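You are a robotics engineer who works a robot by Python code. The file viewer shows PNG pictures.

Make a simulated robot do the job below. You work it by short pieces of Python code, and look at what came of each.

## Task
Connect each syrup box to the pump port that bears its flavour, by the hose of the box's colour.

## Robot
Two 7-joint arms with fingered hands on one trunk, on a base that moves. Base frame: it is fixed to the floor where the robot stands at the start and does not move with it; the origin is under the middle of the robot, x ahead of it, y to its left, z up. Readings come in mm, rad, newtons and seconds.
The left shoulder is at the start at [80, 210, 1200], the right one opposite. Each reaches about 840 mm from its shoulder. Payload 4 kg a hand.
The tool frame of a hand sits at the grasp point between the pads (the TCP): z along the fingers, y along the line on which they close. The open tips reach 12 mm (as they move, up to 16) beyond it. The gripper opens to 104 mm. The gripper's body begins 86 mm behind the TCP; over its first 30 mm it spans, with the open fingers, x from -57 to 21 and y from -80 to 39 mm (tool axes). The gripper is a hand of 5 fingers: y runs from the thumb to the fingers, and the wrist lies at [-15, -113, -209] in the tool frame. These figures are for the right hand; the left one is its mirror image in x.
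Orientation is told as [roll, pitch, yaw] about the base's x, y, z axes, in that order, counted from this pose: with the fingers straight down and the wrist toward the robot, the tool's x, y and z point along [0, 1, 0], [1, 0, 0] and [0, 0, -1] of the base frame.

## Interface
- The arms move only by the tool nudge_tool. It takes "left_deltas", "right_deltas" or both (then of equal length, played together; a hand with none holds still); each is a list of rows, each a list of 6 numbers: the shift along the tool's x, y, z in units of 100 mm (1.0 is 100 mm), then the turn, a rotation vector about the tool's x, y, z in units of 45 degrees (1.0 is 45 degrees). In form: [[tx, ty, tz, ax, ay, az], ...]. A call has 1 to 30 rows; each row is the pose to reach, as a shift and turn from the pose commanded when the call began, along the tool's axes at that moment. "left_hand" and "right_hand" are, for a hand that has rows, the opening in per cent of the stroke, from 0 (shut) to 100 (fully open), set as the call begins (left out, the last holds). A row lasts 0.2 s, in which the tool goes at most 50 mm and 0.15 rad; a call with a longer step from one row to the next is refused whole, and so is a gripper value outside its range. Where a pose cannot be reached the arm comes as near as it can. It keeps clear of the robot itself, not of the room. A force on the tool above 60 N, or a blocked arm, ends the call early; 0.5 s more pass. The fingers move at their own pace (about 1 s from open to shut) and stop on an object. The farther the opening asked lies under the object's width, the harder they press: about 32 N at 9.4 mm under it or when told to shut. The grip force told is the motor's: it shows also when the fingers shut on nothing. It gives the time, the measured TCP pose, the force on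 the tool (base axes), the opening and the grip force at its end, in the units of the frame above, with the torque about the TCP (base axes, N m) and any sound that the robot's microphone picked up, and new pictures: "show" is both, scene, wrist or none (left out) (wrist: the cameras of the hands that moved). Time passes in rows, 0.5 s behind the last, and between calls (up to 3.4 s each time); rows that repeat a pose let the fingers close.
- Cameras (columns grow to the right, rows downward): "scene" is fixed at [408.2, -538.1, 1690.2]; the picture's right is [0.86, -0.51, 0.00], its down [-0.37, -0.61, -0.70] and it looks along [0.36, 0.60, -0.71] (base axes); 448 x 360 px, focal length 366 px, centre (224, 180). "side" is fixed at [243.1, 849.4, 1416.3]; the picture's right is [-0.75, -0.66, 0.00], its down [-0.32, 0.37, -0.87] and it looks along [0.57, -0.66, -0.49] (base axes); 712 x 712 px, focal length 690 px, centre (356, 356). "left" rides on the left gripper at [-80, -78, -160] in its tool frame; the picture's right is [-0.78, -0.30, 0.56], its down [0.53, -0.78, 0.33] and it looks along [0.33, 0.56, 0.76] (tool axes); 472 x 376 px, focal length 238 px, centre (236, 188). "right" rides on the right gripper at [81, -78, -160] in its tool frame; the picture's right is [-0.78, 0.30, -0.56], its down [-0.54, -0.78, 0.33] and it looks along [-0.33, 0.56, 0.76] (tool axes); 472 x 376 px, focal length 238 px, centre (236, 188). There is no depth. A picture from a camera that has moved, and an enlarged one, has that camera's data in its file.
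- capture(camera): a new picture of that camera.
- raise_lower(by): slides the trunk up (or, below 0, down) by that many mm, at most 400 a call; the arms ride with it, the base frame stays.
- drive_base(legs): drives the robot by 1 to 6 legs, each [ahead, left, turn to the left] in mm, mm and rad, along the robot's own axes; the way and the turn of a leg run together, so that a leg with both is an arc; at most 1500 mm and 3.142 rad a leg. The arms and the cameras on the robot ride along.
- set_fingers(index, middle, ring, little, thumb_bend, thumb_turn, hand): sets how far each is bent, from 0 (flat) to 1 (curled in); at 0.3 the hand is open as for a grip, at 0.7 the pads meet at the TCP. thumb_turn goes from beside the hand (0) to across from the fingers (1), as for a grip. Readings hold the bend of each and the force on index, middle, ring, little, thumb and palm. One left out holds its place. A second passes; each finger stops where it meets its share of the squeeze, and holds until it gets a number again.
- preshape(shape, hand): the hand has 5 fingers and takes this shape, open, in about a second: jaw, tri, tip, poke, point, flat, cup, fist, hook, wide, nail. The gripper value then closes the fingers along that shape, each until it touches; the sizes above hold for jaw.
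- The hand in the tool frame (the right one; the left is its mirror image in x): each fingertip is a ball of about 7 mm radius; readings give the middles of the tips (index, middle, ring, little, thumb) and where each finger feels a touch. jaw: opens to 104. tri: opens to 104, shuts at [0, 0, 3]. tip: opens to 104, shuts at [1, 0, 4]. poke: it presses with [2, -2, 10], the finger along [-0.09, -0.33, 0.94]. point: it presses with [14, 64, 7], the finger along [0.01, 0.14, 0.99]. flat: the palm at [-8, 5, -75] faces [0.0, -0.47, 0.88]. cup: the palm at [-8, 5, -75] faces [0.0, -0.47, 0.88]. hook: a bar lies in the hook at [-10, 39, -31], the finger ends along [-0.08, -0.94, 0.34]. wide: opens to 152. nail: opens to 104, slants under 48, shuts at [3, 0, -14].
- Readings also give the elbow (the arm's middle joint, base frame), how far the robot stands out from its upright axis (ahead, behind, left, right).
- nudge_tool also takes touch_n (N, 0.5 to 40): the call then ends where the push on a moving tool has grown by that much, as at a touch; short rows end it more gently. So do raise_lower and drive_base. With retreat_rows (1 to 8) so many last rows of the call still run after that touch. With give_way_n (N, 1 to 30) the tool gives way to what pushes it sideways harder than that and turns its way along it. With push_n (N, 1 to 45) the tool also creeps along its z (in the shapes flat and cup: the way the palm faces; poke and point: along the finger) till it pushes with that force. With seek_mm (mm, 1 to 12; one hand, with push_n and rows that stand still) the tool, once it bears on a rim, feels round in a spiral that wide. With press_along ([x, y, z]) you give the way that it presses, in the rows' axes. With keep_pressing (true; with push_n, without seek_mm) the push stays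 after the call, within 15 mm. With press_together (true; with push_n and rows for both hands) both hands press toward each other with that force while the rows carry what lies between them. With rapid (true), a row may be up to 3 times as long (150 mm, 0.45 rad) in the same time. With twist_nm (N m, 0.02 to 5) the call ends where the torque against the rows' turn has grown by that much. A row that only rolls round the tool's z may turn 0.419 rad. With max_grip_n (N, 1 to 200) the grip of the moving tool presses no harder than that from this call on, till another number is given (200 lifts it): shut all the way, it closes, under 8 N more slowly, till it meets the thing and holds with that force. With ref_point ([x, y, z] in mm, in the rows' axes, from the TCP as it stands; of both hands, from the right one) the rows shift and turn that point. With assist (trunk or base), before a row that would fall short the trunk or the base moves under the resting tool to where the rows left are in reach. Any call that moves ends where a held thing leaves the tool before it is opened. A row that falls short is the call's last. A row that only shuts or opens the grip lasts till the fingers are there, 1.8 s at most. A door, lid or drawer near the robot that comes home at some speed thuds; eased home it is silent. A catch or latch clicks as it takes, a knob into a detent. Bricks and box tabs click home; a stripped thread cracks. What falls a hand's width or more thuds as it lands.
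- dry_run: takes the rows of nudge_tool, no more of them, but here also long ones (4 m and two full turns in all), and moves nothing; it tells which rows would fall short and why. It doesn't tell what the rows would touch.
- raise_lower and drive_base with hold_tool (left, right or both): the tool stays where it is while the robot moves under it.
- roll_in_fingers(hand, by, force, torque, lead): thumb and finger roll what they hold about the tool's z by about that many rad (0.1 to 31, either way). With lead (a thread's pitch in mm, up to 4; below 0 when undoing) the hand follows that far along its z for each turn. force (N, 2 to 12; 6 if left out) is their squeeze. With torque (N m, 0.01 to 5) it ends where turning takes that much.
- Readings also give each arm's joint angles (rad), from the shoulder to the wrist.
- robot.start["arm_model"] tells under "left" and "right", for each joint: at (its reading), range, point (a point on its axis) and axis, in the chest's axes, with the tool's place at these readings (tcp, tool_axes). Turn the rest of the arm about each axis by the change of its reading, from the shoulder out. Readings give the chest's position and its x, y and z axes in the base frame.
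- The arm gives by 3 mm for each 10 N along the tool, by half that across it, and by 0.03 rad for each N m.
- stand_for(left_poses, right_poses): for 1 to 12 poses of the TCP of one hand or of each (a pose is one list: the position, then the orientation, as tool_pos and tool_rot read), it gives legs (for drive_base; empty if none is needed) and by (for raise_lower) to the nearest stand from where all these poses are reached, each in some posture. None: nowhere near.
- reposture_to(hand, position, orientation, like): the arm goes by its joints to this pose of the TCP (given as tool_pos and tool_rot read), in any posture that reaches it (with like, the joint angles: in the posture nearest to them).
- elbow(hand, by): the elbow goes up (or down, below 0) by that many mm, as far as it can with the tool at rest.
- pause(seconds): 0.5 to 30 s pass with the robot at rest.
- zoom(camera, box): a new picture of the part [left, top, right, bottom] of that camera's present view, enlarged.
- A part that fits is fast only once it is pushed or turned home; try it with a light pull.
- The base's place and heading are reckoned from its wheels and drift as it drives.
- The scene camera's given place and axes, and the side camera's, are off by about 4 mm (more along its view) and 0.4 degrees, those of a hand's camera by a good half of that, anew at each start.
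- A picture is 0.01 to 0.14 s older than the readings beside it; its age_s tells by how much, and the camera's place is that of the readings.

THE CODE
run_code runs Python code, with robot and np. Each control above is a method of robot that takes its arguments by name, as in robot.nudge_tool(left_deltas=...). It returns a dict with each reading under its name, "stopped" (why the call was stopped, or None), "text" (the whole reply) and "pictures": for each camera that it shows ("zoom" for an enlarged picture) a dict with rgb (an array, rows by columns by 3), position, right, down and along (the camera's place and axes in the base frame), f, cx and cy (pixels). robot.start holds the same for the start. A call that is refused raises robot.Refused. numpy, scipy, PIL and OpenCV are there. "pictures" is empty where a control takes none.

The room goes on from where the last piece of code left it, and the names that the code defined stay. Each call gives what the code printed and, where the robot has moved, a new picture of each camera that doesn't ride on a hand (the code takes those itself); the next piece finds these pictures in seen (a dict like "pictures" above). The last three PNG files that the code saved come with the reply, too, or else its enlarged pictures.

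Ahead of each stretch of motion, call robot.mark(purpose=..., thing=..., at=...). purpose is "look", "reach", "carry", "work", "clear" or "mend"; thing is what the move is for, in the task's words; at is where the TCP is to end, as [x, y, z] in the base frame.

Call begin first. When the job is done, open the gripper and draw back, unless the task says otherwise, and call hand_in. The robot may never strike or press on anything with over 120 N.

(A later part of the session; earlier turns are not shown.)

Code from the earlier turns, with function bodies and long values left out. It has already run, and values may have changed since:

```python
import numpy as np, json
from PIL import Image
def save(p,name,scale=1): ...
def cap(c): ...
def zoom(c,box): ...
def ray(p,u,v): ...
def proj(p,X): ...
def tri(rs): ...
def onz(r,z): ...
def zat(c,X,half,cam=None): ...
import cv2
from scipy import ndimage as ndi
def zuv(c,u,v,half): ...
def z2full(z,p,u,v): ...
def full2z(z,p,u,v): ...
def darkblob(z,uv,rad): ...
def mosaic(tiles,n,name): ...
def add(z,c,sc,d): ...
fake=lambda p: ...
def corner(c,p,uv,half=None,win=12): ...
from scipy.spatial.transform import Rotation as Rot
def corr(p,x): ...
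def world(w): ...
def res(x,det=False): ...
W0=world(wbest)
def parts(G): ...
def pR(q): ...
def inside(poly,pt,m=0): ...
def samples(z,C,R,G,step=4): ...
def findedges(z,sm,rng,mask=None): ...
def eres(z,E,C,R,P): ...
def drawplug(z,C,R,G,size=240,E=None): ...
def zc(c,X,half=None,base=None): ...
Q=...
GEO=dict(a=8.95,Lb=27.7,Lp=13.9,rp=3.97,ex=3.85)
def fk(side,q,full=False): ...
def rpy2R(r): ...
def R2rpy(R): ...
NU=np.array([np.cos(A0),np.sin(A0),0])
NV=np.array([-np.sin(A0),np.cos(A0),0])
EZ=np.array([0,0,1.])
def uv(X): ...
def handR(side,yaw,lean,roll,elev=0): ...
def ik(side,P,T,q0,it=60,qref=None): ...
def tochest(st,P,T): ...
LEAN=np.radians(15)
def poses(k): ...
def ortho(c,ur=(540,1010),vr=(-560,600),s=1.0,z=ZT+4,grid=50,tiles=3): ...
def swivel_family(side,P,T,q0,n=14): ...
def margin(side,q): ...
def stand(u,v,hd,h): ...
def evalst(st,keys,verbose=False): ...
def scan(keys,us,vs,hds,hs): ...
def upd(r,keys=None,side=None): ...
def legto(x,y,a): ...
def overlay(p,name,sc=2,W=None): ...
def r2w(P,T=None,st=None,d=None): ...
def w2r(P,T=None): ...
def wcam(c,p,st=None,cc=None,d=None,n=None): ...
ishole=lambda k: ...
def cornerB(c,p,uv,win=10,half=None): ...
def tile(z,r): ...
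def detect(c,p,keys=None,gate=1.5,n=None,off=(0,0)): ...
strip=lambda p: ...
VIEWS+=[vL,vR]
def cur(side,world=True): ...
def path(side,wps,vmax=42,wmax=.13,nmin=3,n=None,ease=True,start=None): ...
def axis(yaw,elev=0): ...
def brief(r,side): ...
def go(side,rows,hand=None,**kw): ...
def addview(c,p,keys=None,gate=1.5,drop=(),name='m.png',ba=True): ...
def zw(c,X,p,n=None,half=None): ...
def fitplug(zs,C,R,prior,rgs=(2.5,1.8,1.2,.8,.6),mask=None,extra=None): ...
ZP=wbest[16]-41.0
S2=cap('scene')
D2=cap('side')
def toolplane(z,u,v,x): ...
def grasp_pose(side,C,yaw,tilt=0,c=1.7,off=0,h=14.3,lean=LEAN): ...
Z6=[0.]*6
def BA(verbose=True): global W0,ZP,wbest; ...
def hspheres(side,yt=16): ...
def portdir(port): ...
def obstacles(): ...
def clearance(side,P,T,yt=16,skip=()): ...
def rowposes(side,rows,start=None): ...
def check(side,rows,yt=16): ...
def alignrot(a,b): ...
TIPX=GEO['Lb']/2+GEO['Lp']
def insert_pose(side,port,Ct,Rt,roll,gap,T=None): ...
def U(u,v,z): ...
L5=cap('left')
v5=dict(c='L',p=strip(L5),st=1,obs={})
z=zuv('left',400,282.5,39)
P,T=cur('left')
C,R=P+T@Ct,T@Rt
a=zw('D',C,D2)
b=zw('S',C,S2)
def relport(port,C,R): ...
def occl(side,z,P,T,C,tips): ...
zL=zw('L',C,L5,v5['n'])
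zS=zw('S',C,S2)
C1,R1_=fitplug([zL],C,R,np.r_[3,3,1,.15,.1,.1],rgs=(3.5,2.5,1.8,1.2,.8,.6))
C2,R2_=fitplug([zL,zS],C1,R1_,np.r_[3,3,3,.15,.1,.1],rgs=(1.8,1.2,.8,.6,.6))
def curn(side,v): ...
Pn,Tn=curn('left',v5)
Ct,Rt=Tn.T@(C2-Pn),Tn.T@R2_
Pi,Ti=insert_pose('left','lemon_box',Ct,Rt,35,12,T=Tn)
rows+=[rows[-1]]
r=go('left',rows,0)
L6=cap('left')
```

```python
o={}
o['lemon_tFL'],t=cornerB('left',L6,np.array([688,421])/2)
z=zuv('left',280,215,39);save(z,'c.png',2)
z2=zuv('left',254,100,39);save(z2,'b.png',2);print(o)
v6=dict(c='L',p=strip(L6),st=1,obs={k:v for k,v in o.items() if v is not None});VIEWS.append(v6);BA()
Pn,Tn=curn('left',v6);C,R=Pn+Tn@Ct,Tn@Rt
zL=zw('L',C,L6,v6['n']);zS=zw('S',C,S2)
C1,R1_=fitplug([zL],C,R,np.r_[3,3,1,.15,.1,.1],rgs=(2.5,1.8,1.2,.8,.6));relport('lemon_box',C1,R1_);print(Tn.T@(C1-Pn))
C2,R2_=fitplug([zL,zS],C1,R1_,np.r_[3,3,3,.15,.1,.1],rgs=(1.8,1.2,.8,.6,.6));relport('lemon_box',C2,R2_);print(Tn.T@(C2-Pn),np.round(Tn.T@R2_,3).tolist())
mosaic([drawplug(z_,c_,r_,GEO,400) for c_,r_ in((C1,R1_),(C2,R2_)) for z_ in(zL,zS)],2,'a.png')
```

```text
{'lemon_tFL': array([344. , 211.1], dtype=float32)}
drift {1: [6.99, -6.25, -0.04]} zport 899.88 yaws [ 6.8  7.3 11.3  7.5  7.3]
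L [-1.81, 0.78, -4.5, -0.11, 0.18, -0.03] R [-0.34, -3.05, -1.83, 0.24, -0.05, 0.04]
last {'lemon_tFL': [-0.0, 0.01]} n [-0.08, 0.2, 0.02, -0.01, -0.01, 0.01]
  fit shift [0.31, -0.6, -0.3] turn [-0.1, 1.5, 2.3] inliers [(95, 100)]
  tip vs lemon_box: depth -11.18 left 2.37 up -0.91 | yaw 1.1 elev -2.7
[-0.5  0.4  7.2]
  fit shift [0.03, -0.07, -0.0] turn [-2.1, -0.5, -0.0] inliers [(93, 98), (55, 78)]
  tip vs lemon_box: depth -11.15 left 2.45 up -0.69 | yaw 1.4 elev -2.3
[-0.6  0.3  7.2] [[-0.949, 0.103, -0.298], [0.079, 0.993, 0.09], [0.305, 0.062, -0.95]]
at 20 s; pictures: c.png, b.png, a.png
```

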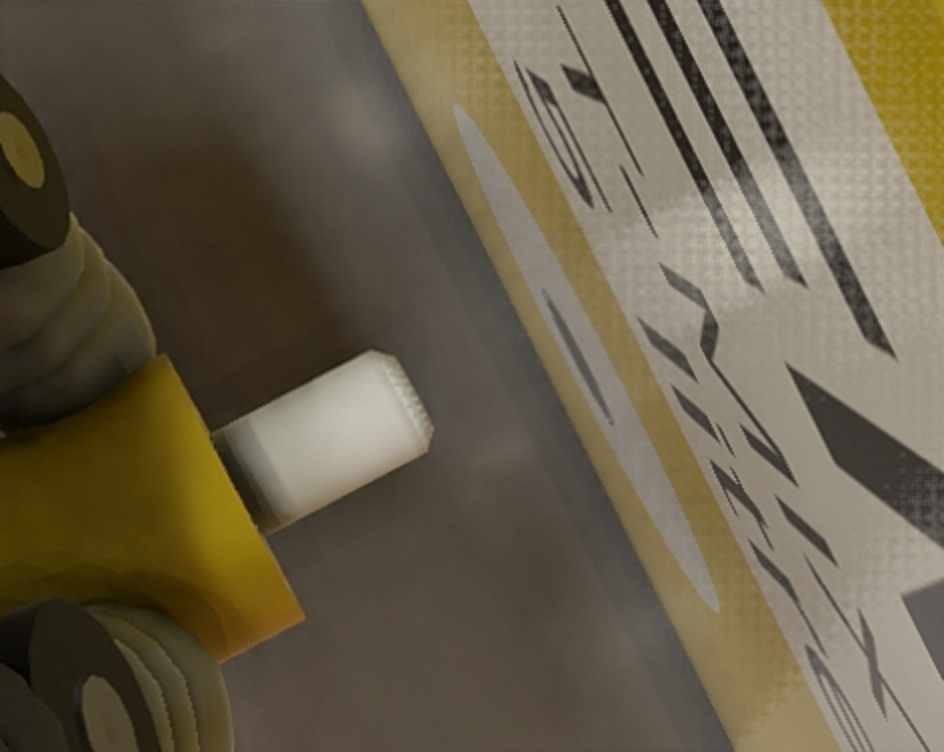

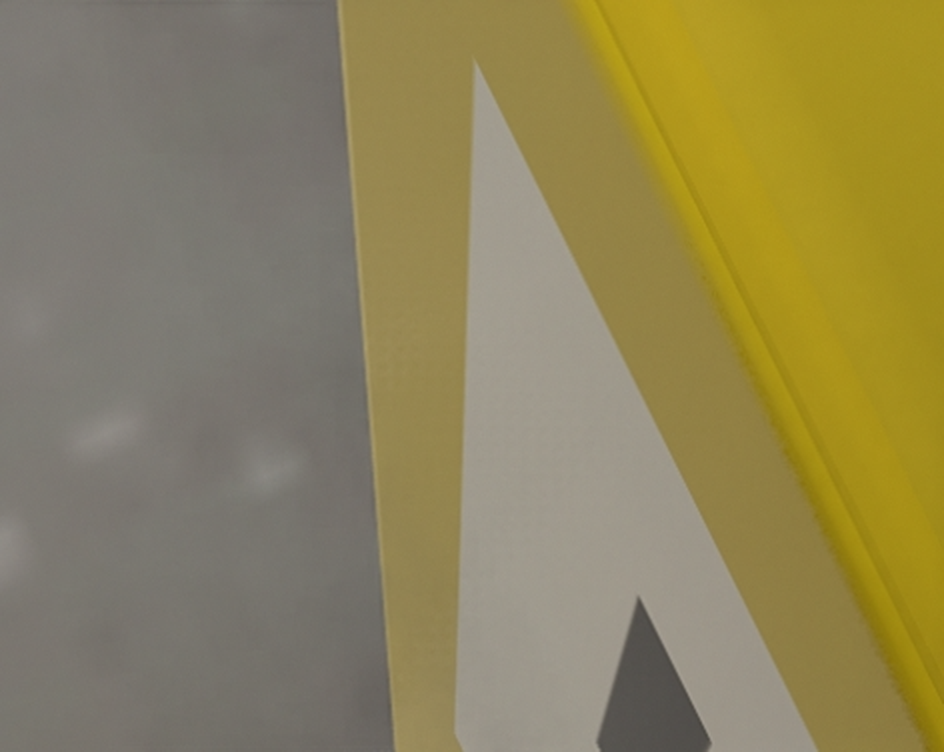

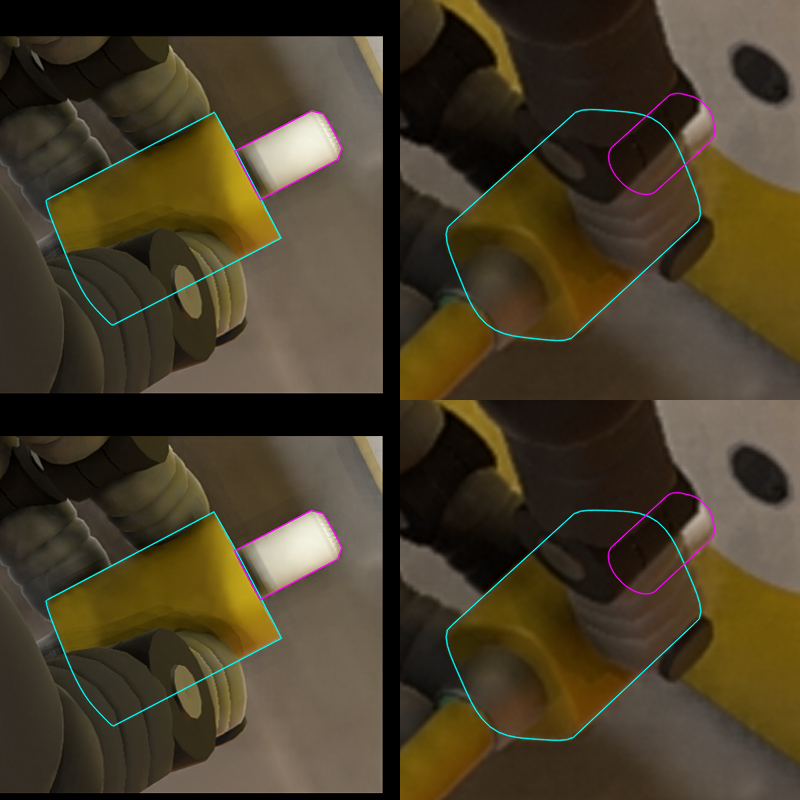

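```python
v6['obs'].update({'lemon_box':z2full(z,L6,578/2,356/2),'lemon_lTL':z2full(z2,L6,473/2,56/2),'lemon_lBL':z2full(z2,L6,455/2,735/2)});BA()
Pn,Tn=curn('left',v6)
zL=zw('L',C,L6,v6['n']);zS=zw('S',C,S2)
C2,R2_=fitplug([zL,zS],C2,R2_,np.r_[3,3,3,.15,.1,.1],rgs=(1.2,.8,.6,.6));relport('lemon_box',C2,R2_)
Ct,Rt=Tn.T@(C2-Pn),Tn.T@R2_
def torows(poses_,start):
    P0,T0=start
    return [np.r_[T0.T@(P-P0)/100,Rot.from_matrix(T0.T@T).as_rotvec()/(np.pi/4)].round(5).tolist() for P,T in poses_]
def inrows(side,port,Ct,Rt,Pn,Tn,gaps):
    ps=[insert_pose(side,port,Ct,Rt,0,g,T=Tn) for g in gaps]
    return torows(ps,(Pn,Tn))
robot.mark(purpose='work',thing='yellow hose plug into the LEMON box',at=w2r(insert_pose('left','lemon_box',Ct,Rt,0,-14,T=Tn)[0]).round().tolist())
rows=inrows('left','lemon_box',Ct,Rt,Pn,Tn,[8,5,2.5,0,-2.5,-5,-8,-11,-13,-15,-17])
r=go('left',rows,touch_n=10);print(r['left_fingertips'],r.get('left_touch'))
P,T=cur('left');relport('lemon_box',P+T@Ct,T@Rt)
C=P+T@Ct
a=zw('D',C,D2,half=40);b=zw('S',C,S2,half=30)
Image.fromarray(np.hstack([a['rgb'],cv2.resize(b['rgb'],(886,712),interpolation=cv2.INTER_CUBIC)])).save('b.png')
L7=cap('left');save(L7,'a.png',2)
```

```text
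drift {1: [6.95, -6.82, -0.02]} zport 899.84 yaws [ 6.8  7.3 11.3  7.5  7.3]
L [-1.87, 0.83, -4.84, -0.1, 0.2, -0.0] R [-0.17, -2.96, -2.06, 0.21, -0.05, 0.06]
last {'lemon_tFL': [-0.03, 0.04], 'lemon_box': [0.04, 0.04], 'lemon_lTL': [0.04, -0.03], 'lemon_lBL': [-0.16, -0.17]} n [-0.3, 0.12, -0.54, -0.0, 0.01, 0.01]
  fit shift [-0.27, -0.18, -0.36] turn [-0.5, -0.0, -0.0] inliers [(94, 100), (53, 77)]
  tip vs lemon_box: depth -11.29 left 2.55 up -0.79 | yaw 1.4 elev -2.3
STOPPED: stopped in row 11 (left hand): the force on the tool changed by as much as was asked; the commanded pose now lies on the row's line, as far along as the tool got
t=22.7 left uv=[ 933.  -279.5  905.1] F=[-1.6, -0.2, -0.3] M=[0.02, -0.01, -0.05] gap=4.7 grip=32.4 ff=[19.4, 9.3, 1.6, 0.0, 31.5, 0.1]
  q [0.52, 0.737, -0.915, 1.114, 0.349, -1.407, 2.358] elbow [ 600.   -87.8 1098.3]
  >> left joints allow a turn about the tool's z of: [3.84, -1.571]
  >> stopped in row 11 (left hand): the force on the tool changed by as much as was asked; the commanded pose now lies on the row's line, as far along as the tool got
[[-7.4, 13.1, 4.9], [12.1, 12.4, 5.4], [26.5, 7.1, 0.2], [41.7, 7.5, -11.5], [-1.8, -12.8, 3.4]] [[-7.7, 9.3, 4.9], [11.4, 7.9, 3.7], [23.8, 2.8, 1.1], None, [-1.0, -8.6, 4.3]]
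  tip vs lemon_box: depth 9.76 left 0.42 up -1.25 | yaw -0.1 elev -0.4
at 23 s; pictures: scene, side, b.png, a.png
```

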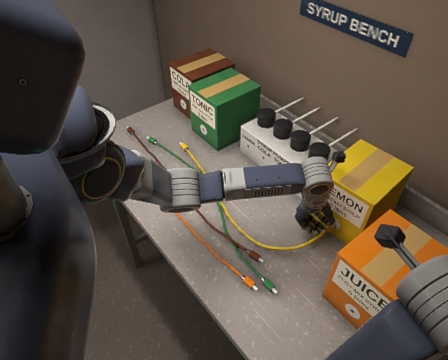

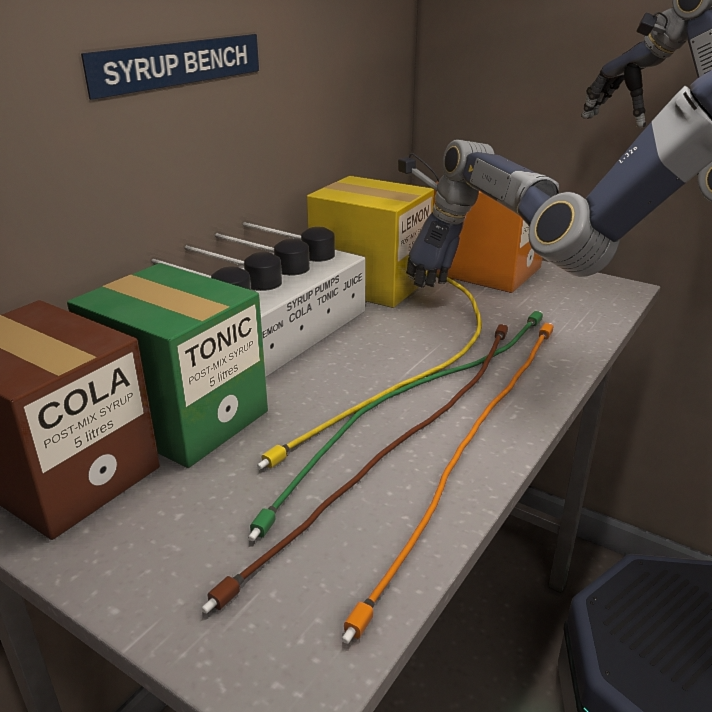

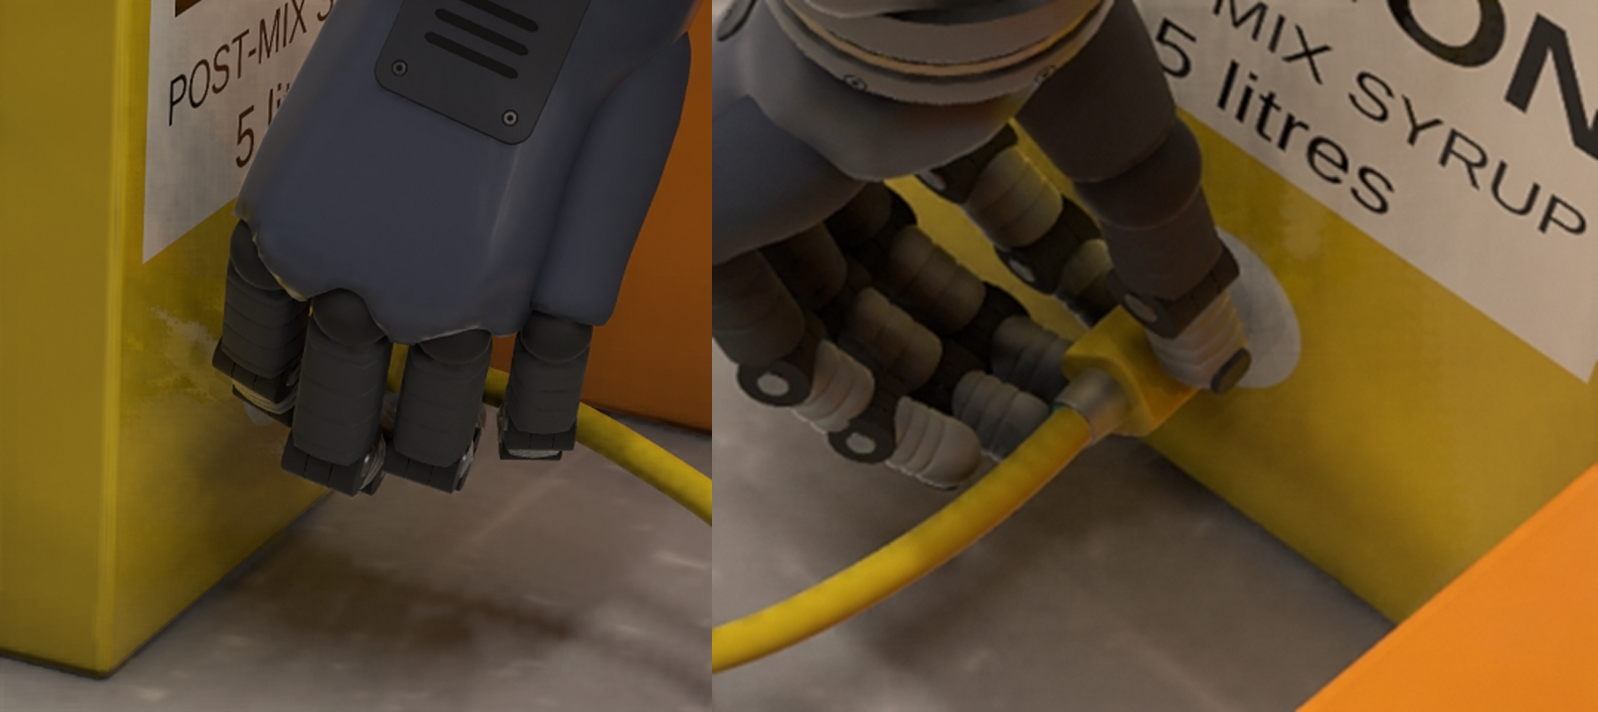

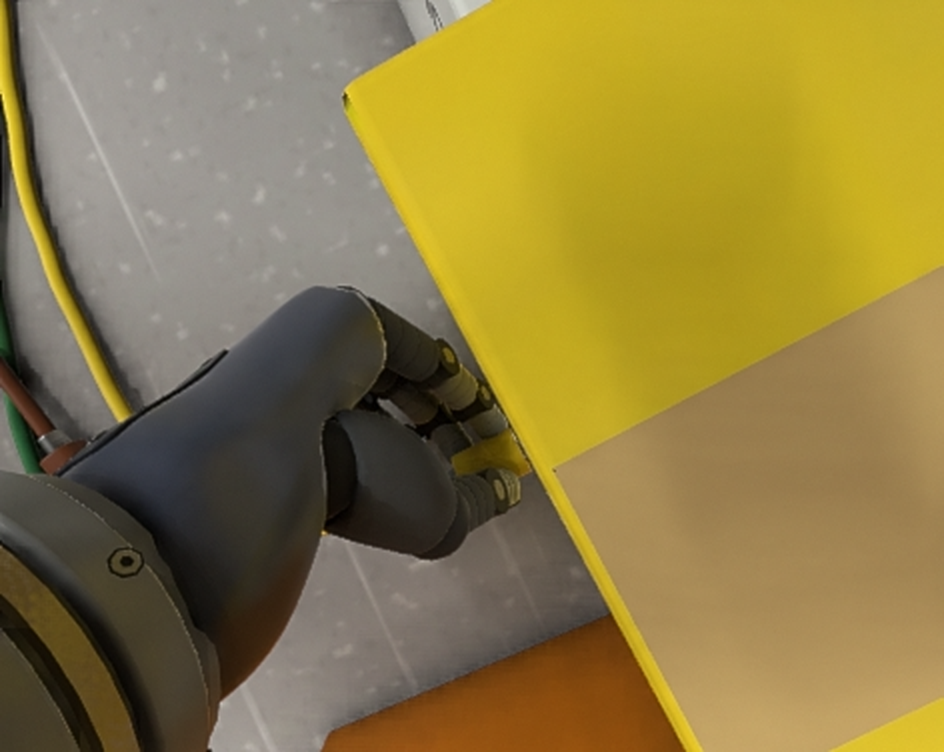

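```python
def along(side,n,ds):
    P,T=cur(side);return [np.r_[T.T@n*d/100,0,0,0].round(5).tolist() for d in ds]
n_=axis(portdir('lemon_box'))
r=go('left',along('left',n_,[1.5,3,4.5,6,7.5,9,10]),touch_n=22);print(r['left_fingertips'],r.get('left_touch'))
P,T=cur('left');relport('lemon_box',P+T@Ct,T@Rt)
C=P+T@Ct
a=zuv('left',255,225,39);b=zw('S',C,S2,half=30)
Image.fromarray(np.hstack([cv2.resize(a['rgb'],(894,712),interpolation=cv2.INTER_CUBIC),cv2.resize(b['rgb'],(886,712),interpolation=cv2.INTER_CUBIC)])).save('b.png')
```

```text
t=24.4 left uv=[ 938.3 -278.1  905.9] F=[-13.7, -0.8, 1.7] M=[-0.01, 0.09, -0.01] gap=4.7 grip=31.9 ff=[22.6, 9.7, 2.3, 0.1, 33.1, 0.0]
  q [0.499, 0.759, -0.902, 1.068, 0.367, -1.398, 2.346] elbow [ 605.8  -89.2 1103.3]
  >> left joints allow a turn about the tool's z of: [3.491, -1.396]
  >> heard: snap
[[-7.4, 13.1, 4.9], [12.1, 13.3, 4.1], [26.5, 7.1, 0.2], [41.7, 7.5, -11.5], [-1.2, -13.0, 2.7]] [[-8.3, 10.5, 6.0], [11.1, 8.0, 3.4], [24.1, 2.5, 0.1], None, [-0.7, -8.6, 4.1]]
  tip vs lemon_box: depth 15.11 left 1.42 up -0.68 | yaw -0.3 elev -0.8
at 24 s; pictures: scene, side, b.png
```

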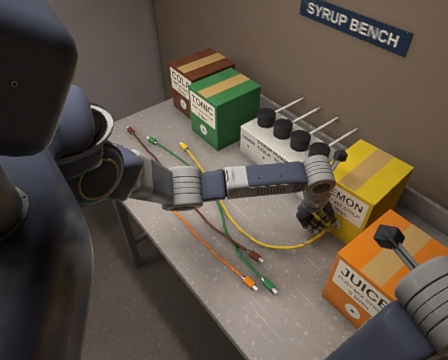

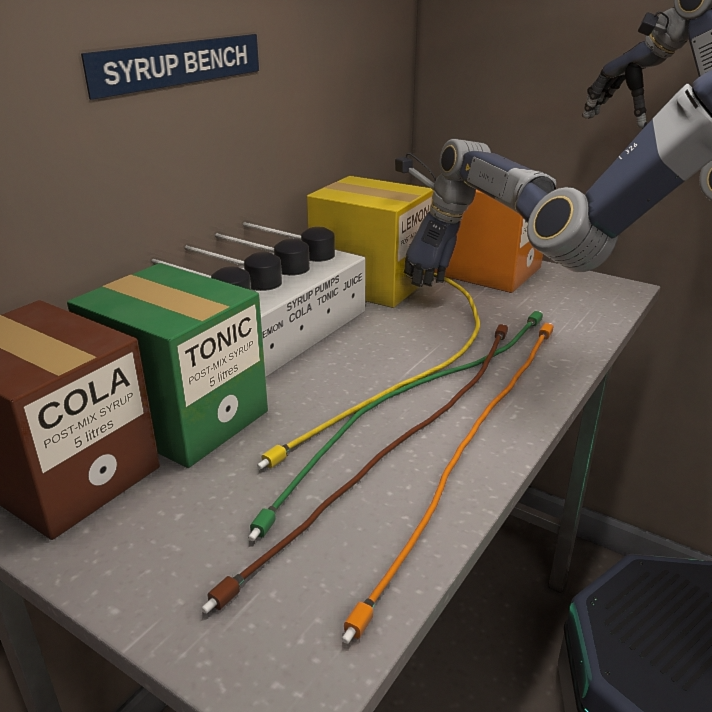

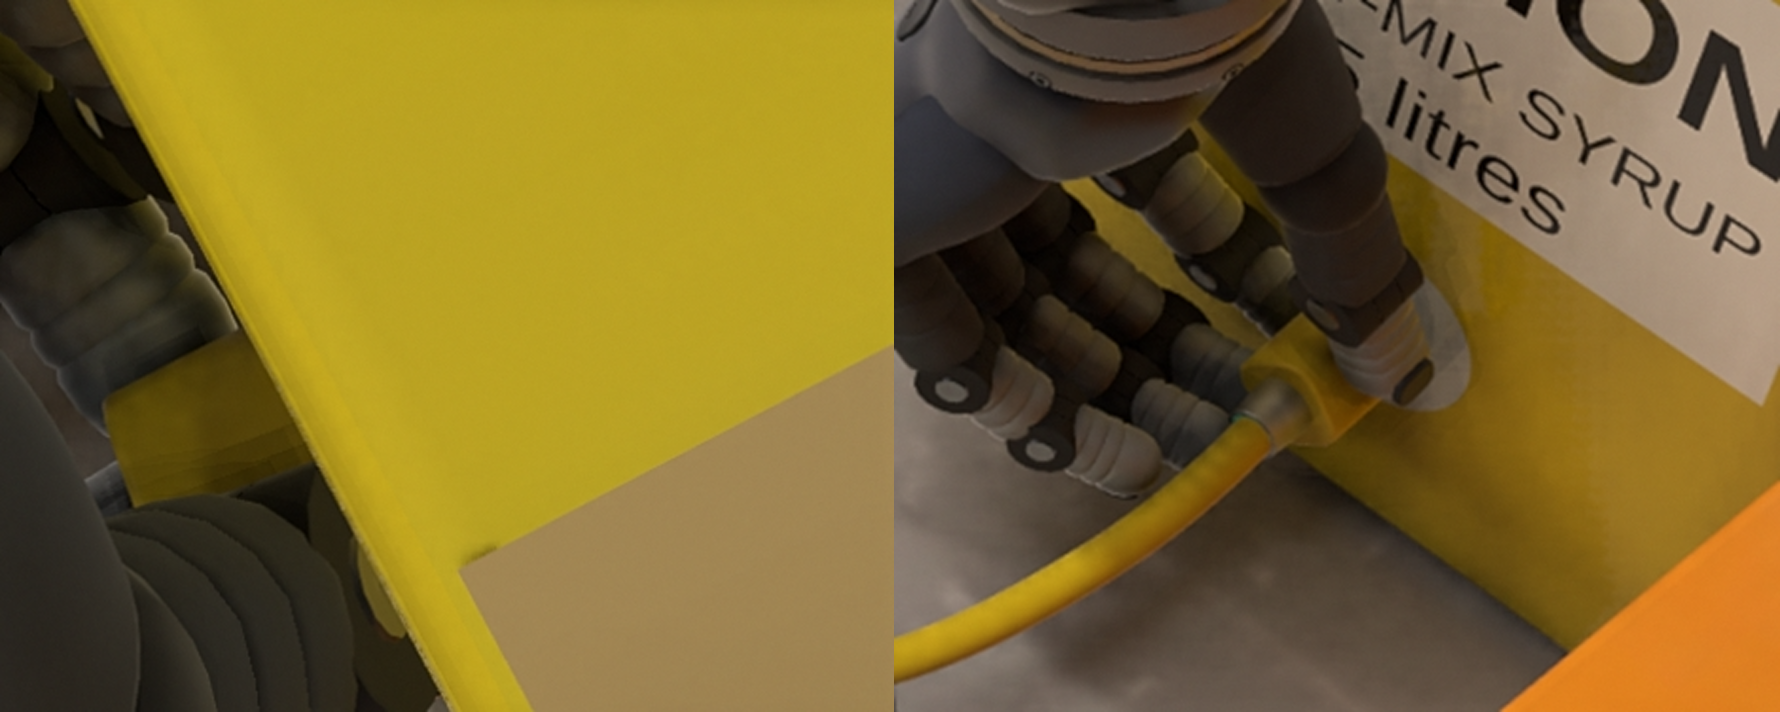

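```python
r=go('left',along('left',n_,[-2.5,-4.5,-6,-6,-6]))
P,T=cur('left');relport('lemon_box',P+T@Ct,T@Rt)
```

```text
t=25.5 left uv=[ 937.9 -278.2  906.1] F=[-4.2, -0.4, -0.7] M=[0.02, 0.02, 0.0] gap=4.7 grip=31.8 ff=[20.2, 9.4, 1.7, 0.0, 31.6, 0.0]
  q [0.506, 0.749, -0.904, 1.089, 0.354, -1.401, 2.351] elbow [ 601.9  -89.3 1101.1]
  >> left joints allow a turn about the tool's z of: [3.665, -1.571]
  tip vs lemon_box: depth 14.73 left 1.30 up -0.28 | yaw -0.2 elev -0.5
at 26 s; pictures: scene, side
```

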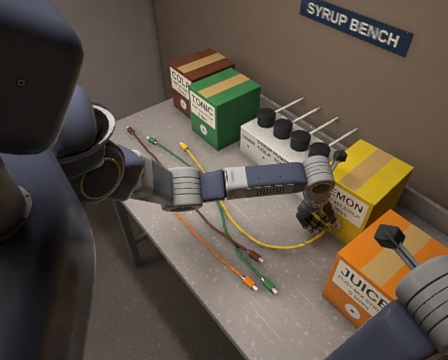

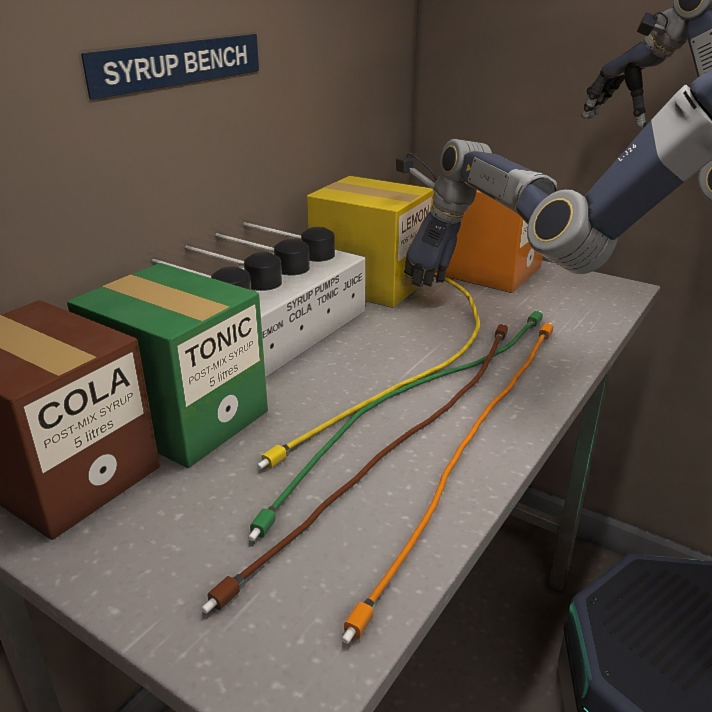

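```python
r=go('left',along('left',n_,[-2.5,-5,-5,-5]))
P,T=cur('left');relport('lemon_box',P+T@Ct,T@Rt)
```

```text
t=26.4 left uv=[ 935.4 -278.9  905.9] F=[8.0, -0.6, -1.9] M=[0.05, -0.03, -0.02] gap=4.5 grip=32.2 ff=[18.1, 8.6, 1.0, 0.0, 29.5, 0.1]
  q [0.518, 0.733, -0.908, 1.119, 0.339, -1.405, 2.358] elbow [ 598.1  -87.8 1096. ]
  >> left joints allow a turn about the tool's z of: [3.84, -1.571]
  tip vs lemon_box: depth 12.23 left 0.86 up -0.25 | yaw -0.1 elev -0.0
at 26 s; pictures: scene, side
```

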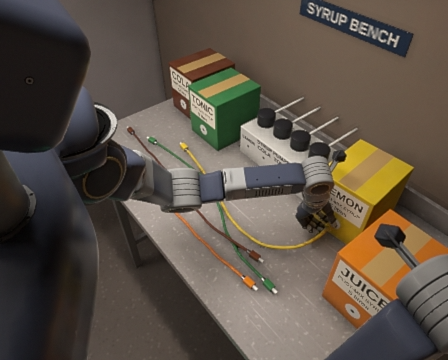

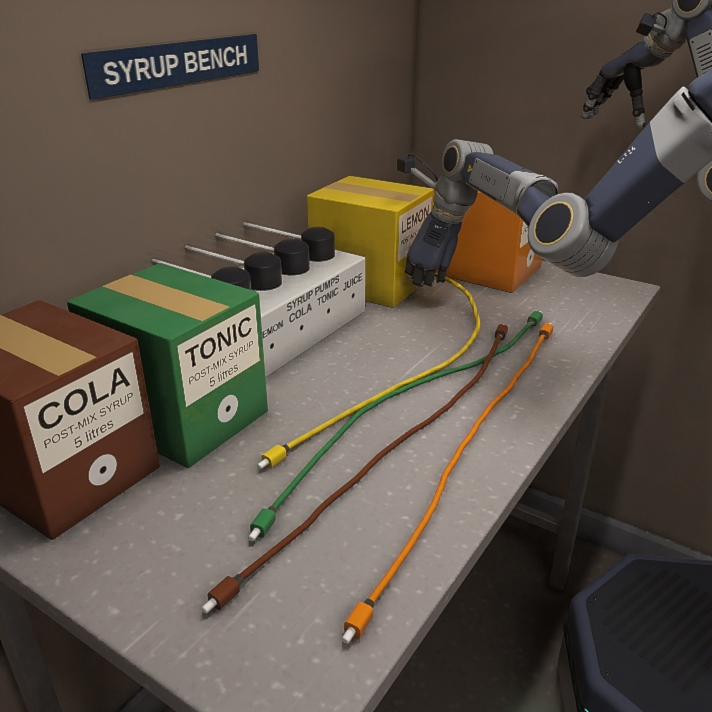

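```python
def seated(port,depth=13.9,roll=0.):
    a=portdir(port);R=pR([0,0,0,a,0,roll]);return W0[port]+axis(a)*(depth-TIPX),R
C,R=P+T@Ct,T@Rt
zS=zw('S',C,S2)
C3,R3=fitplug([zS],C,R,np.r_[3,.3,.3,.1,.02,.02],rgs=(1.8,1.2,.8,.6));relport('lemon_box',C3,R3)
mosaic([drawplug(zS,C,R,GEO,400),drawplug(zS,C3,R3,GEO,400)],2,'a.png')
Image.fromarray(ortho('S',(600,1000),(-520,350),1.3,tiles=3)).save('b.png')
```

```text
fit shift [3.27, -0.12, -0.1] turn [-2.1, -1.6, 0.4] inliers [(47, 77)]
  tip vs lemon_box: depth 15.49 left 1.37 up 0.22 | yaw 1.3 elev 0.9
at 26 s; pictures: a.png, b.png
```

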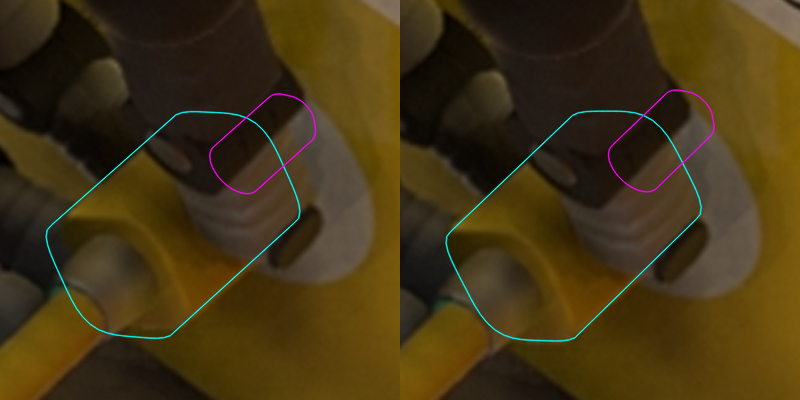

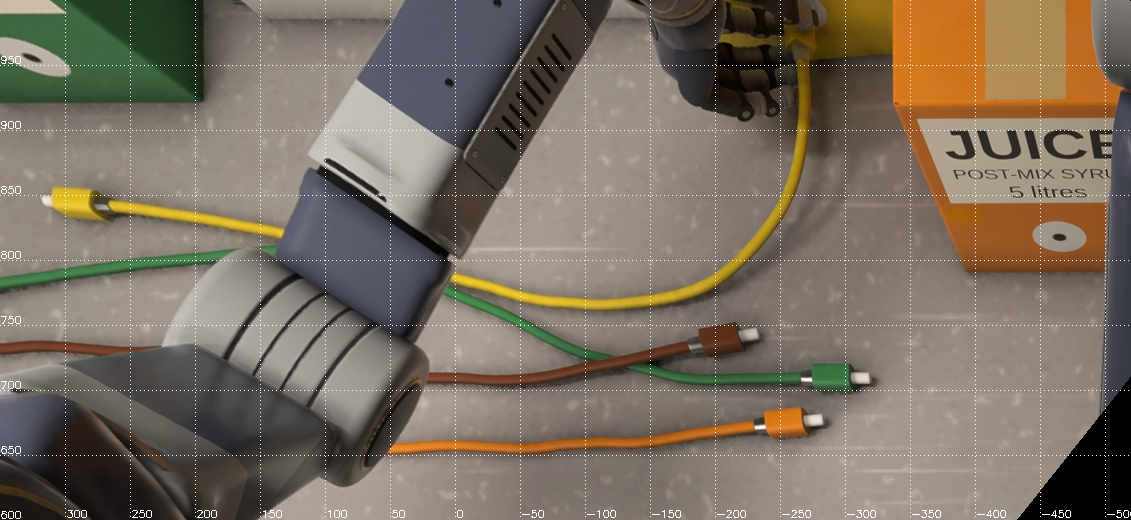

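```python
PL={k:(Q[k][:3]+[0,0,ZP-856.4],pR(Q[k])) for k in Q}
def heading(R): return np.arctan2(R[1,0],R[0,0])
def remeasure(k,cs='SD',rgs=(3.5,2.5,1.8,1.2,.8,.6),show='a.png',prior=np.r_[6,6,2,.1,.1,.2],init=None):
    C,R=init or PL[k];zs=[zw(c,C,{'S':S2,'D':D2}[c]) for c in cs]
    C,R=fitplug(zs,C,R,prior,rgs);PL[k]=(C,R)
    print(k,uv(C),'yaw',np.degrees(heading(R)).round(1),'elev',np.degrees(np.arcsin(R[2,0])).round(1),'roll',np.degrees(np.arcsin(R[2,1])).round(1))
    t=[drawplug(z,C,R,GEO,300) for z in zs]
    if show:mosaic(t,len(t),show)
    return t
remeasure('bB')
def pregrasp(side,Pg,Tg,d=52):
    s=1 if side=='right' else -1;v=np.array([80*s,-78,-160.]);return Pg+Tg@v/np.linalg.norm(v)*d
C,R=PL['bB'];Pg,Tg=grasp_pose('left',C,heading(R),tilt=np.radians(6),off=2,h=14.8)
P,T=cur('left')
wps=[(P-T[:,2]*30-n_*3,T),(U(850,-275,975),handR('left',np.radians(-15),LEAN,np.radians(20))),(pregrasp('left',Pg,Tg,75)+EZ*15,Tg),(pregrasp('left',Pg,Tg),Tg)]
rows=[Z6]+path('left',wps);check('left',rows,21)
```

```text
fit shift [-1.6, 1.48, -0.1] turn [1.6, 0.9, 0.3] inliers [(117, 136), (68, 73)]
bB [ 734.8 -209.2  860.1] yaw -69.1 elev -6.0 roll 5.0
17 rows [(1.6, 'lemon', 0), (6.2, 'lemon', 0), (22.8, 'lemon', 0), (40.7, 'lemon', 1), (52.5, 'lemon', 2), (62.2, 'lemon', 2), (75.6, 'lemon', 2), (87.1, 'juice', 13), (91.1, 'juice', 13), (98.3, 'juice', 13), (109.7, 'juice', 13), (122.8, 'juice', 12), (137.7, 'juice', 12), (146.9, 'juice', 0), (160.8, 'juice', 1), (168.1, 'juice', 1), (168.9, 'juice', 0)]
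every row is in reach
left
at 26 s; pictures: scene, side, a.png
```

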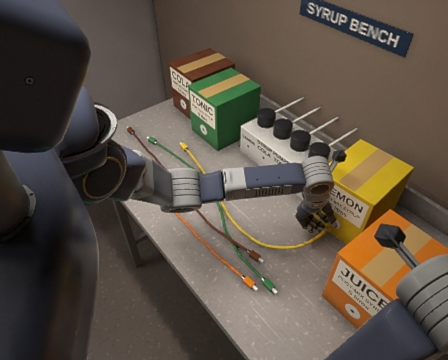

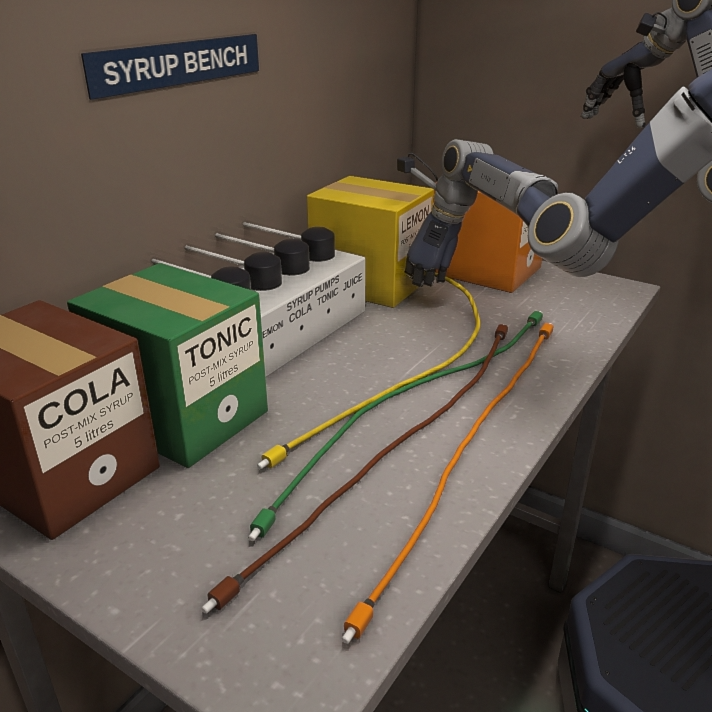

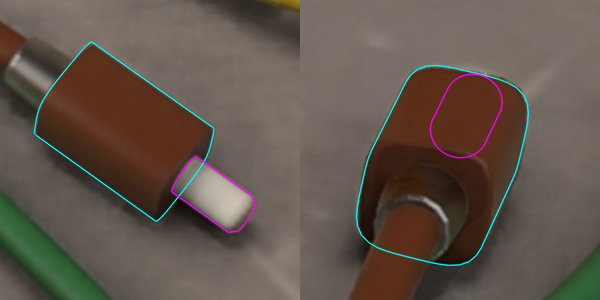

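```python
robot.mark(purpose='clear',thing='yellow hose plug in the LEMON box',at=w2r(wps[0][0]).round().tolist())
r=go('left',[Z6,Z6]+path('left',wps[:1],vmax=25,nmin=2,ease=False),25)
robot.mark(purpose='reach',thing='brown hose plug',at=w2r(Pg).round().tolist())
r=go('left',path('left',wps[1:]));print(r['left_fingertips'])
L8=cap('left');overlay(wcam('L',L8),'a.png')
a=zw('D',W0['lemon_box'],D2,half=30);b=zw('S',W0['lemon_box'],S2,half=30)
Image.fromarray(np.hstack([a['rgb'],cv2.resize(b['rgb'],(886,712),interpolation=cv2.INTER_CUBIC)])).save('b.png')
```

```text
t=29.1 left uv=[ 921.5 -264.1  926.4] F=[-0.7, 0.6, 0.9] M=[0.01, -0.02, -0.01] gap=27.7 grip=0.1 ff=[0.1, 0.1, 0.0, 0.0, 0.0, 0.0]
  q [0.59, 0.7, -0.904, 1.246, 0.323, -1.489, 2.33] elbow [ 587.2  -76.8 1092.5]
  >> left joints allow a turn about the tool's z of: [6.283, -1.396]
t=32.5 left uv=[ 709.7 -221.2  911.8] F=[0.0, -0.3, -1.1] M=[-0.02, -0.01, 0.02] gap=27.6 grip=0.1 ff=[0.0, 0.0, 0.1, 0.1, 0.1, 0.1]
  q [1.587, 0.904, -2.433, 2.047, -0.253, -1.115, 1.841] elbow [ 475.4   93.2 1154. ]
  >> left joints allow a turn about the tool's z of: [5.934, -1.571]
[[-6.0, 19.8, 3.2], [11.1, 20.7, 4.3], [26.8, 20.8, 0.3], [41.8, 22.7, -12.1], [-0.2, -21.4, 2.9]]
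at 33 s; pictures: scene, side, a.png, b.png
```

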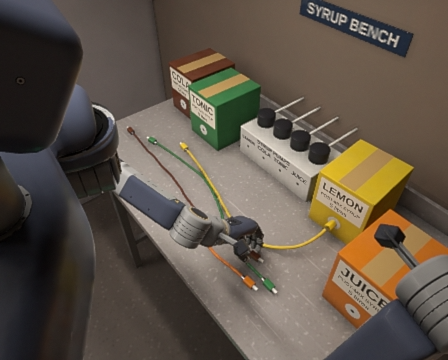

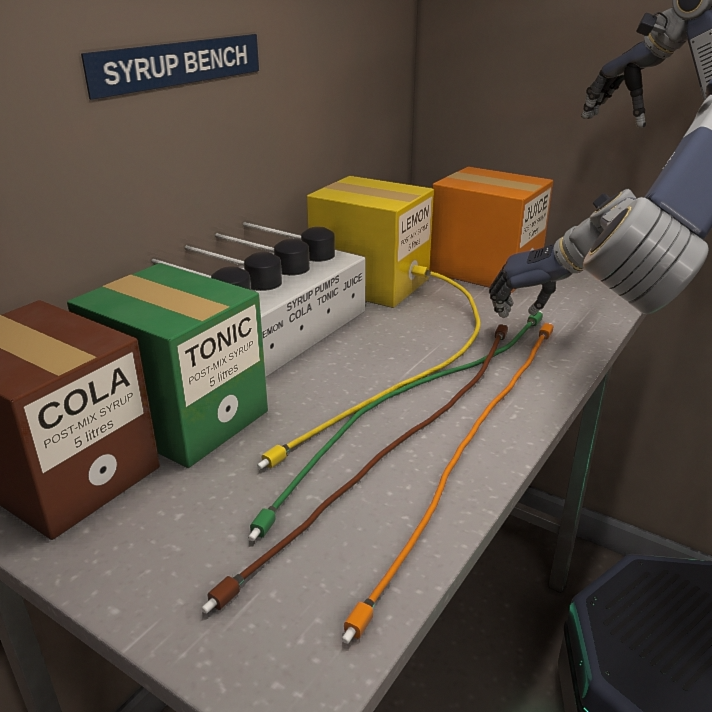

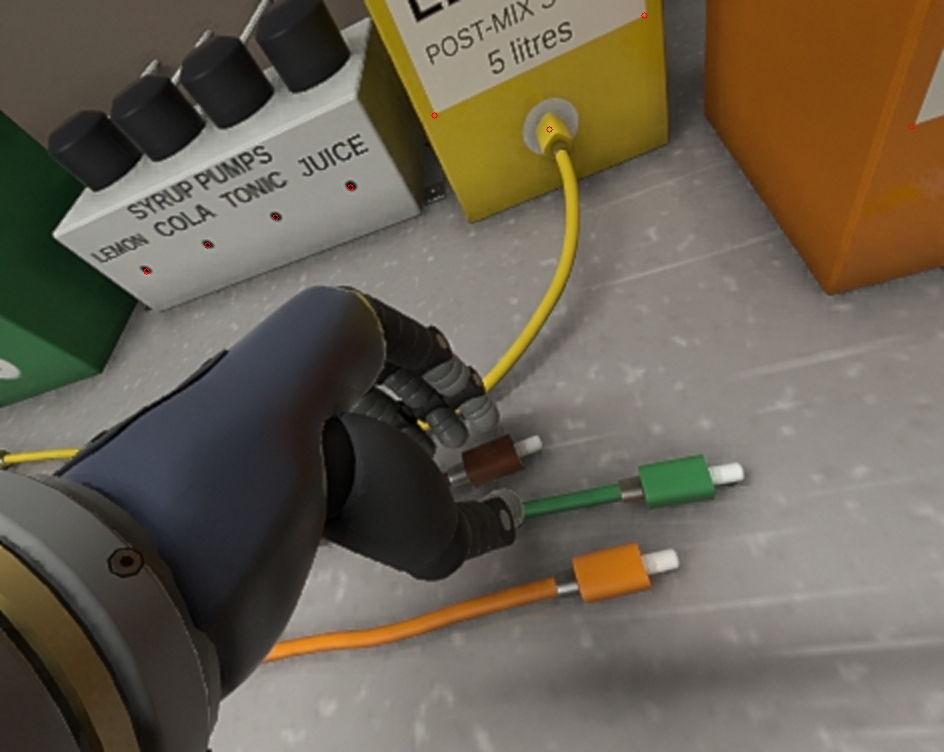

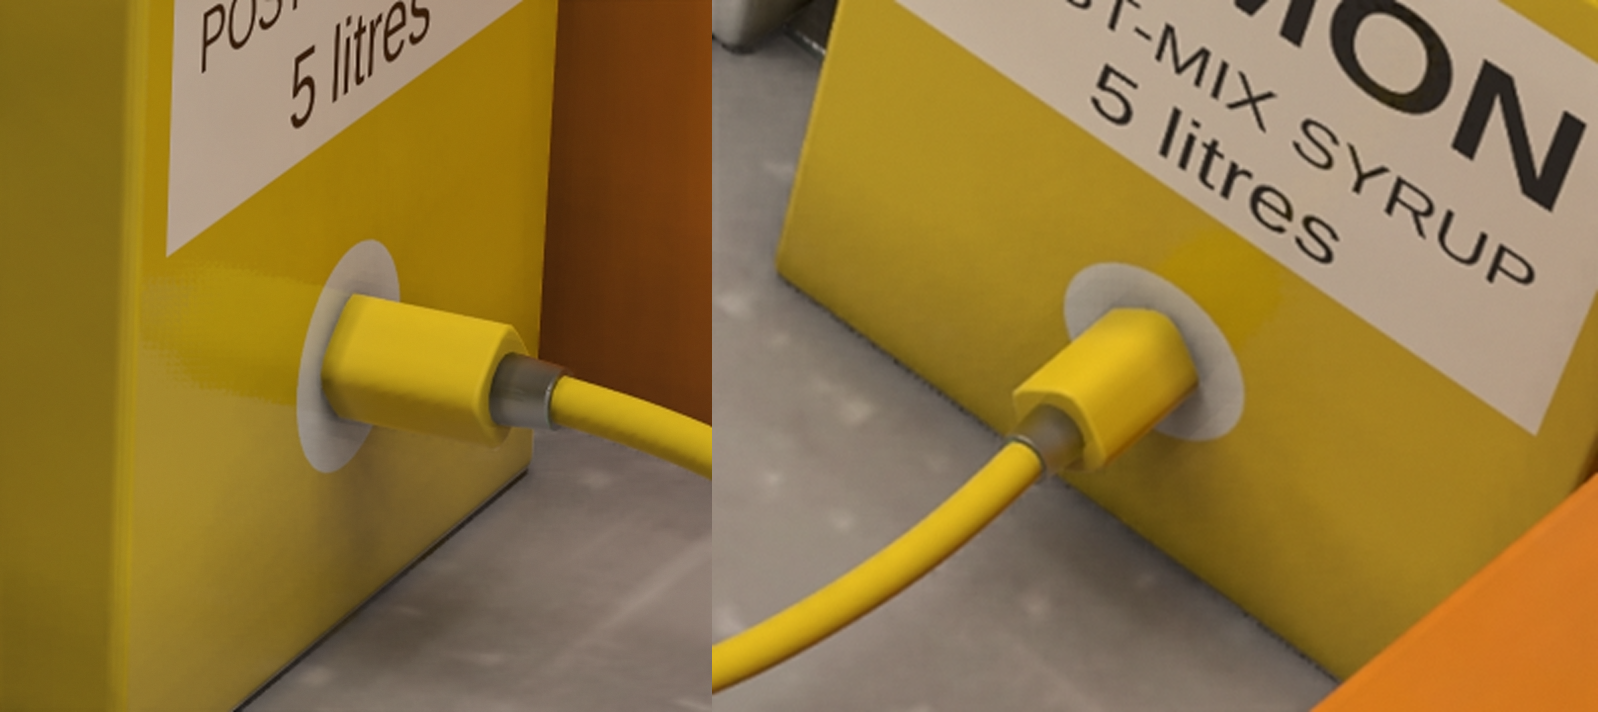

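```python
DONE=['lemon_box']
o,t=detect('D',cap('side'),keys=['lemon_l'],gate=3);print({k:np.round(o[k]-VIEWS[1]['obs'][k],2).tolist() for k in o})
v8=addview('L',L8,keys=['p_','lemon_l','juice_lBL'],gate=3)
def hsv(z): return cv2.cvtColor(z['rgb'],cv2.COLOR_RGB2HSV)
C,R=PL['bB'];zL=zw('L',C,L8,v8['n']);zS=zw('S',C,S2);zD=zw('D',C,D2)
C,R=fitplug([zL,zD],C,R,np.r_[3,3,1,.1,.05,.1]);PL['bB']=(C,R);print(uv(C),np.degrees(heading(R)))
mosaic([drawplug(z,C,R,GEO,300) for z in(zL,zD)],2,'a.png')
# yellow hose: heights from two cameras
def hosepts(z,hue,ur,vr,zs_):
    h=hsv(z);m=(np.abs(h[...,0].astype(int)-hue)<5)&(h[...,1]>140)
    return ndi.distance_transform_edt(m)
za=wcam('D',zoom('side',[400,260,530,390]));zb=wcam('S',zoom('scene',[230,200,340,270]));zc_=wcam('L',L8,n=v8['n'])
da,db,dc=[hosepts(z,24,0,0,0) for z in(za,zb,zc_)]
for v in(-260,-240,-220,-200,-180,-160):
    UU,ZZ=np.meshgrid(np.arange(740,900,.5),np.arange(850,905,.5));X=UU.ravel()[:,None]*NU+v*NV+ZZ.ravel()[:,None]*EZ
    s=[ndi.map_coordinates(d/d.max(),(proj(z,X)-.5).T[::-1],order=1) for d,z in((da,za),(db,zb),(dc,zc_))]
    sc_=s[0]*(s[1]+s[2]);i=np.argmax(sc_);print(v,uv(X[i]),round(sc_[i],3))
```

```text
{'lemon_lTL': [-0.0, -0.0], 'lemon_lBL': [-0.0, 0.019999999552965164], 'lemon_lTR': [0.0, -0.0], 'lemon_lBR': [0.0, 0.0]}
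drift {1: [6.91, -6.21, -0.03]} zport 899.76 yaws [ 6.8  7.3 11.4  7.5  7.3]
L [-1.89, 0.85, -4.57, -0.12, 0.2, -0.03] R [-0.33, -3.09, -1.72, 0.22, -0.06, 0.04]
last {'lemon_lBL': [-0.03, 0.05], 'lemon_lBR': [0.01, -0.02], 'p_lemon': [0.04, -0.01], 'p_cola': [0.01, 0.0], 'p_tonic': [-0.03, 0.01], 'p_juice': [-0.03, 0.0]} n [-0.26, 0.16, 0.13, -0.06, -0.01, -0.07]
  fit shift [-0.23, 0.11, -0.2] turn [-3.7, -0.1, 0.1] inliers [(128, 133), (67, 72)]
[ 734.9 -208.9  860. ] -69.00476051573352
-260 [ 819.5 -260.   880.5] 0.043
-240 [ 801.  -240.   872.5] 0.045
-220 [ 786. -220.  867.] 0.047
-200 [ 776. -200.  860.] 0.022
-180 [ 740. -180.  850.] 0.0
-160 [ 773. -160.  850.] 0.004
at 33 s; pictures: m.png, a.png
```

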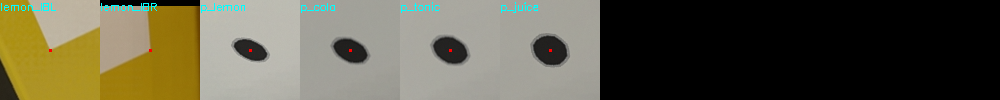

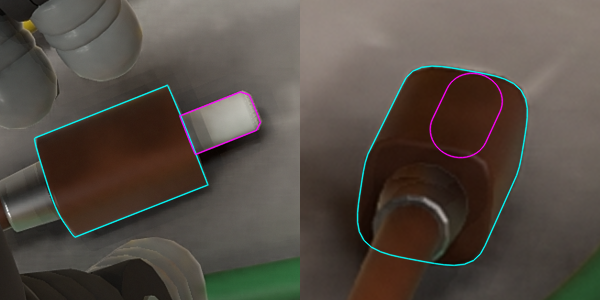

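```python
def descend(side,k,v,off=0,tilt=6,h=14.8,c=1.9):
    C,R=PL[k];Pn,Tn=curn(side,v)
    Pg,Tg=grasp_pose(side,C,heading(R),tilt=np.radians(tilt),off=off,h=h,c=c)
    rows=path(side,[(Pg+EZ*20,Tg),(Pg,Tg)],vmax=8,wmax=.03,start=(Pn,Tn))
    r=go(side,rows,touch_n=4);P,T=cur(side);print('  err',P-Pg,np.degrees(Rot.from_matrix(Tg.T@T).as_rotvec()),'plug in tool',T.T@(C-P),r.get(side+'_touch'))
    return r
r=descend('left','bB',v8,off=1)
L9=cap('left');C,R=PL['bB'];zL=zw('L',C,L9)
C1,R1_=fitplug([zL],C,R,np.r_[3,3,.5,.1,.05,.1]);P,T=cur('left');print(T.T@(C1-P))
Image.fromarray(drawplug(zL,C1,R1_,GEO,400)).save('a.png')
a=zw('D',C,D2,half=35);b=zw('S',C,S2,half=30)
Image.fromarray(np.hstack([a['rgb'],cv2.resize(b['rgb'],(886,712),interpolation=cv2.INTER_CUBIC)])).save('b.png')
```

```text
t=35.7 left uv=[ 736.5 -207.5  865.3] F=[0.4, -0.7, 1.5] M=[0.01, 0.01, 0.03] gap=27.7 grip=0.1 ff=[0.1, 0.0, 0.0, 0.0, 0.5, 0.0]
  q [1.566, 0.869, -2.416, 1.843, -0.297, -0.953, 1.89] elbow [ 475.4   88.9 1149.8]
  >> left joints allow a turn about the tool's z of: [5.76, -2.094]
  err [ 1.1 -0.5  0.7] [-0.2 -0.1 -0. ] plug in tool [ 0.3 -2.5  5.2] [None, None, None, None, [6.5, -24.0, 11.0]]
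  fit shift [0.55, 0.3, 0.06] turn [0.1, -1.4, -0.9] inliers [(115, 124)]
[-0.2 -2.2  5.3]
at 36 s; pictures: scene, side, a.png, b.png
```

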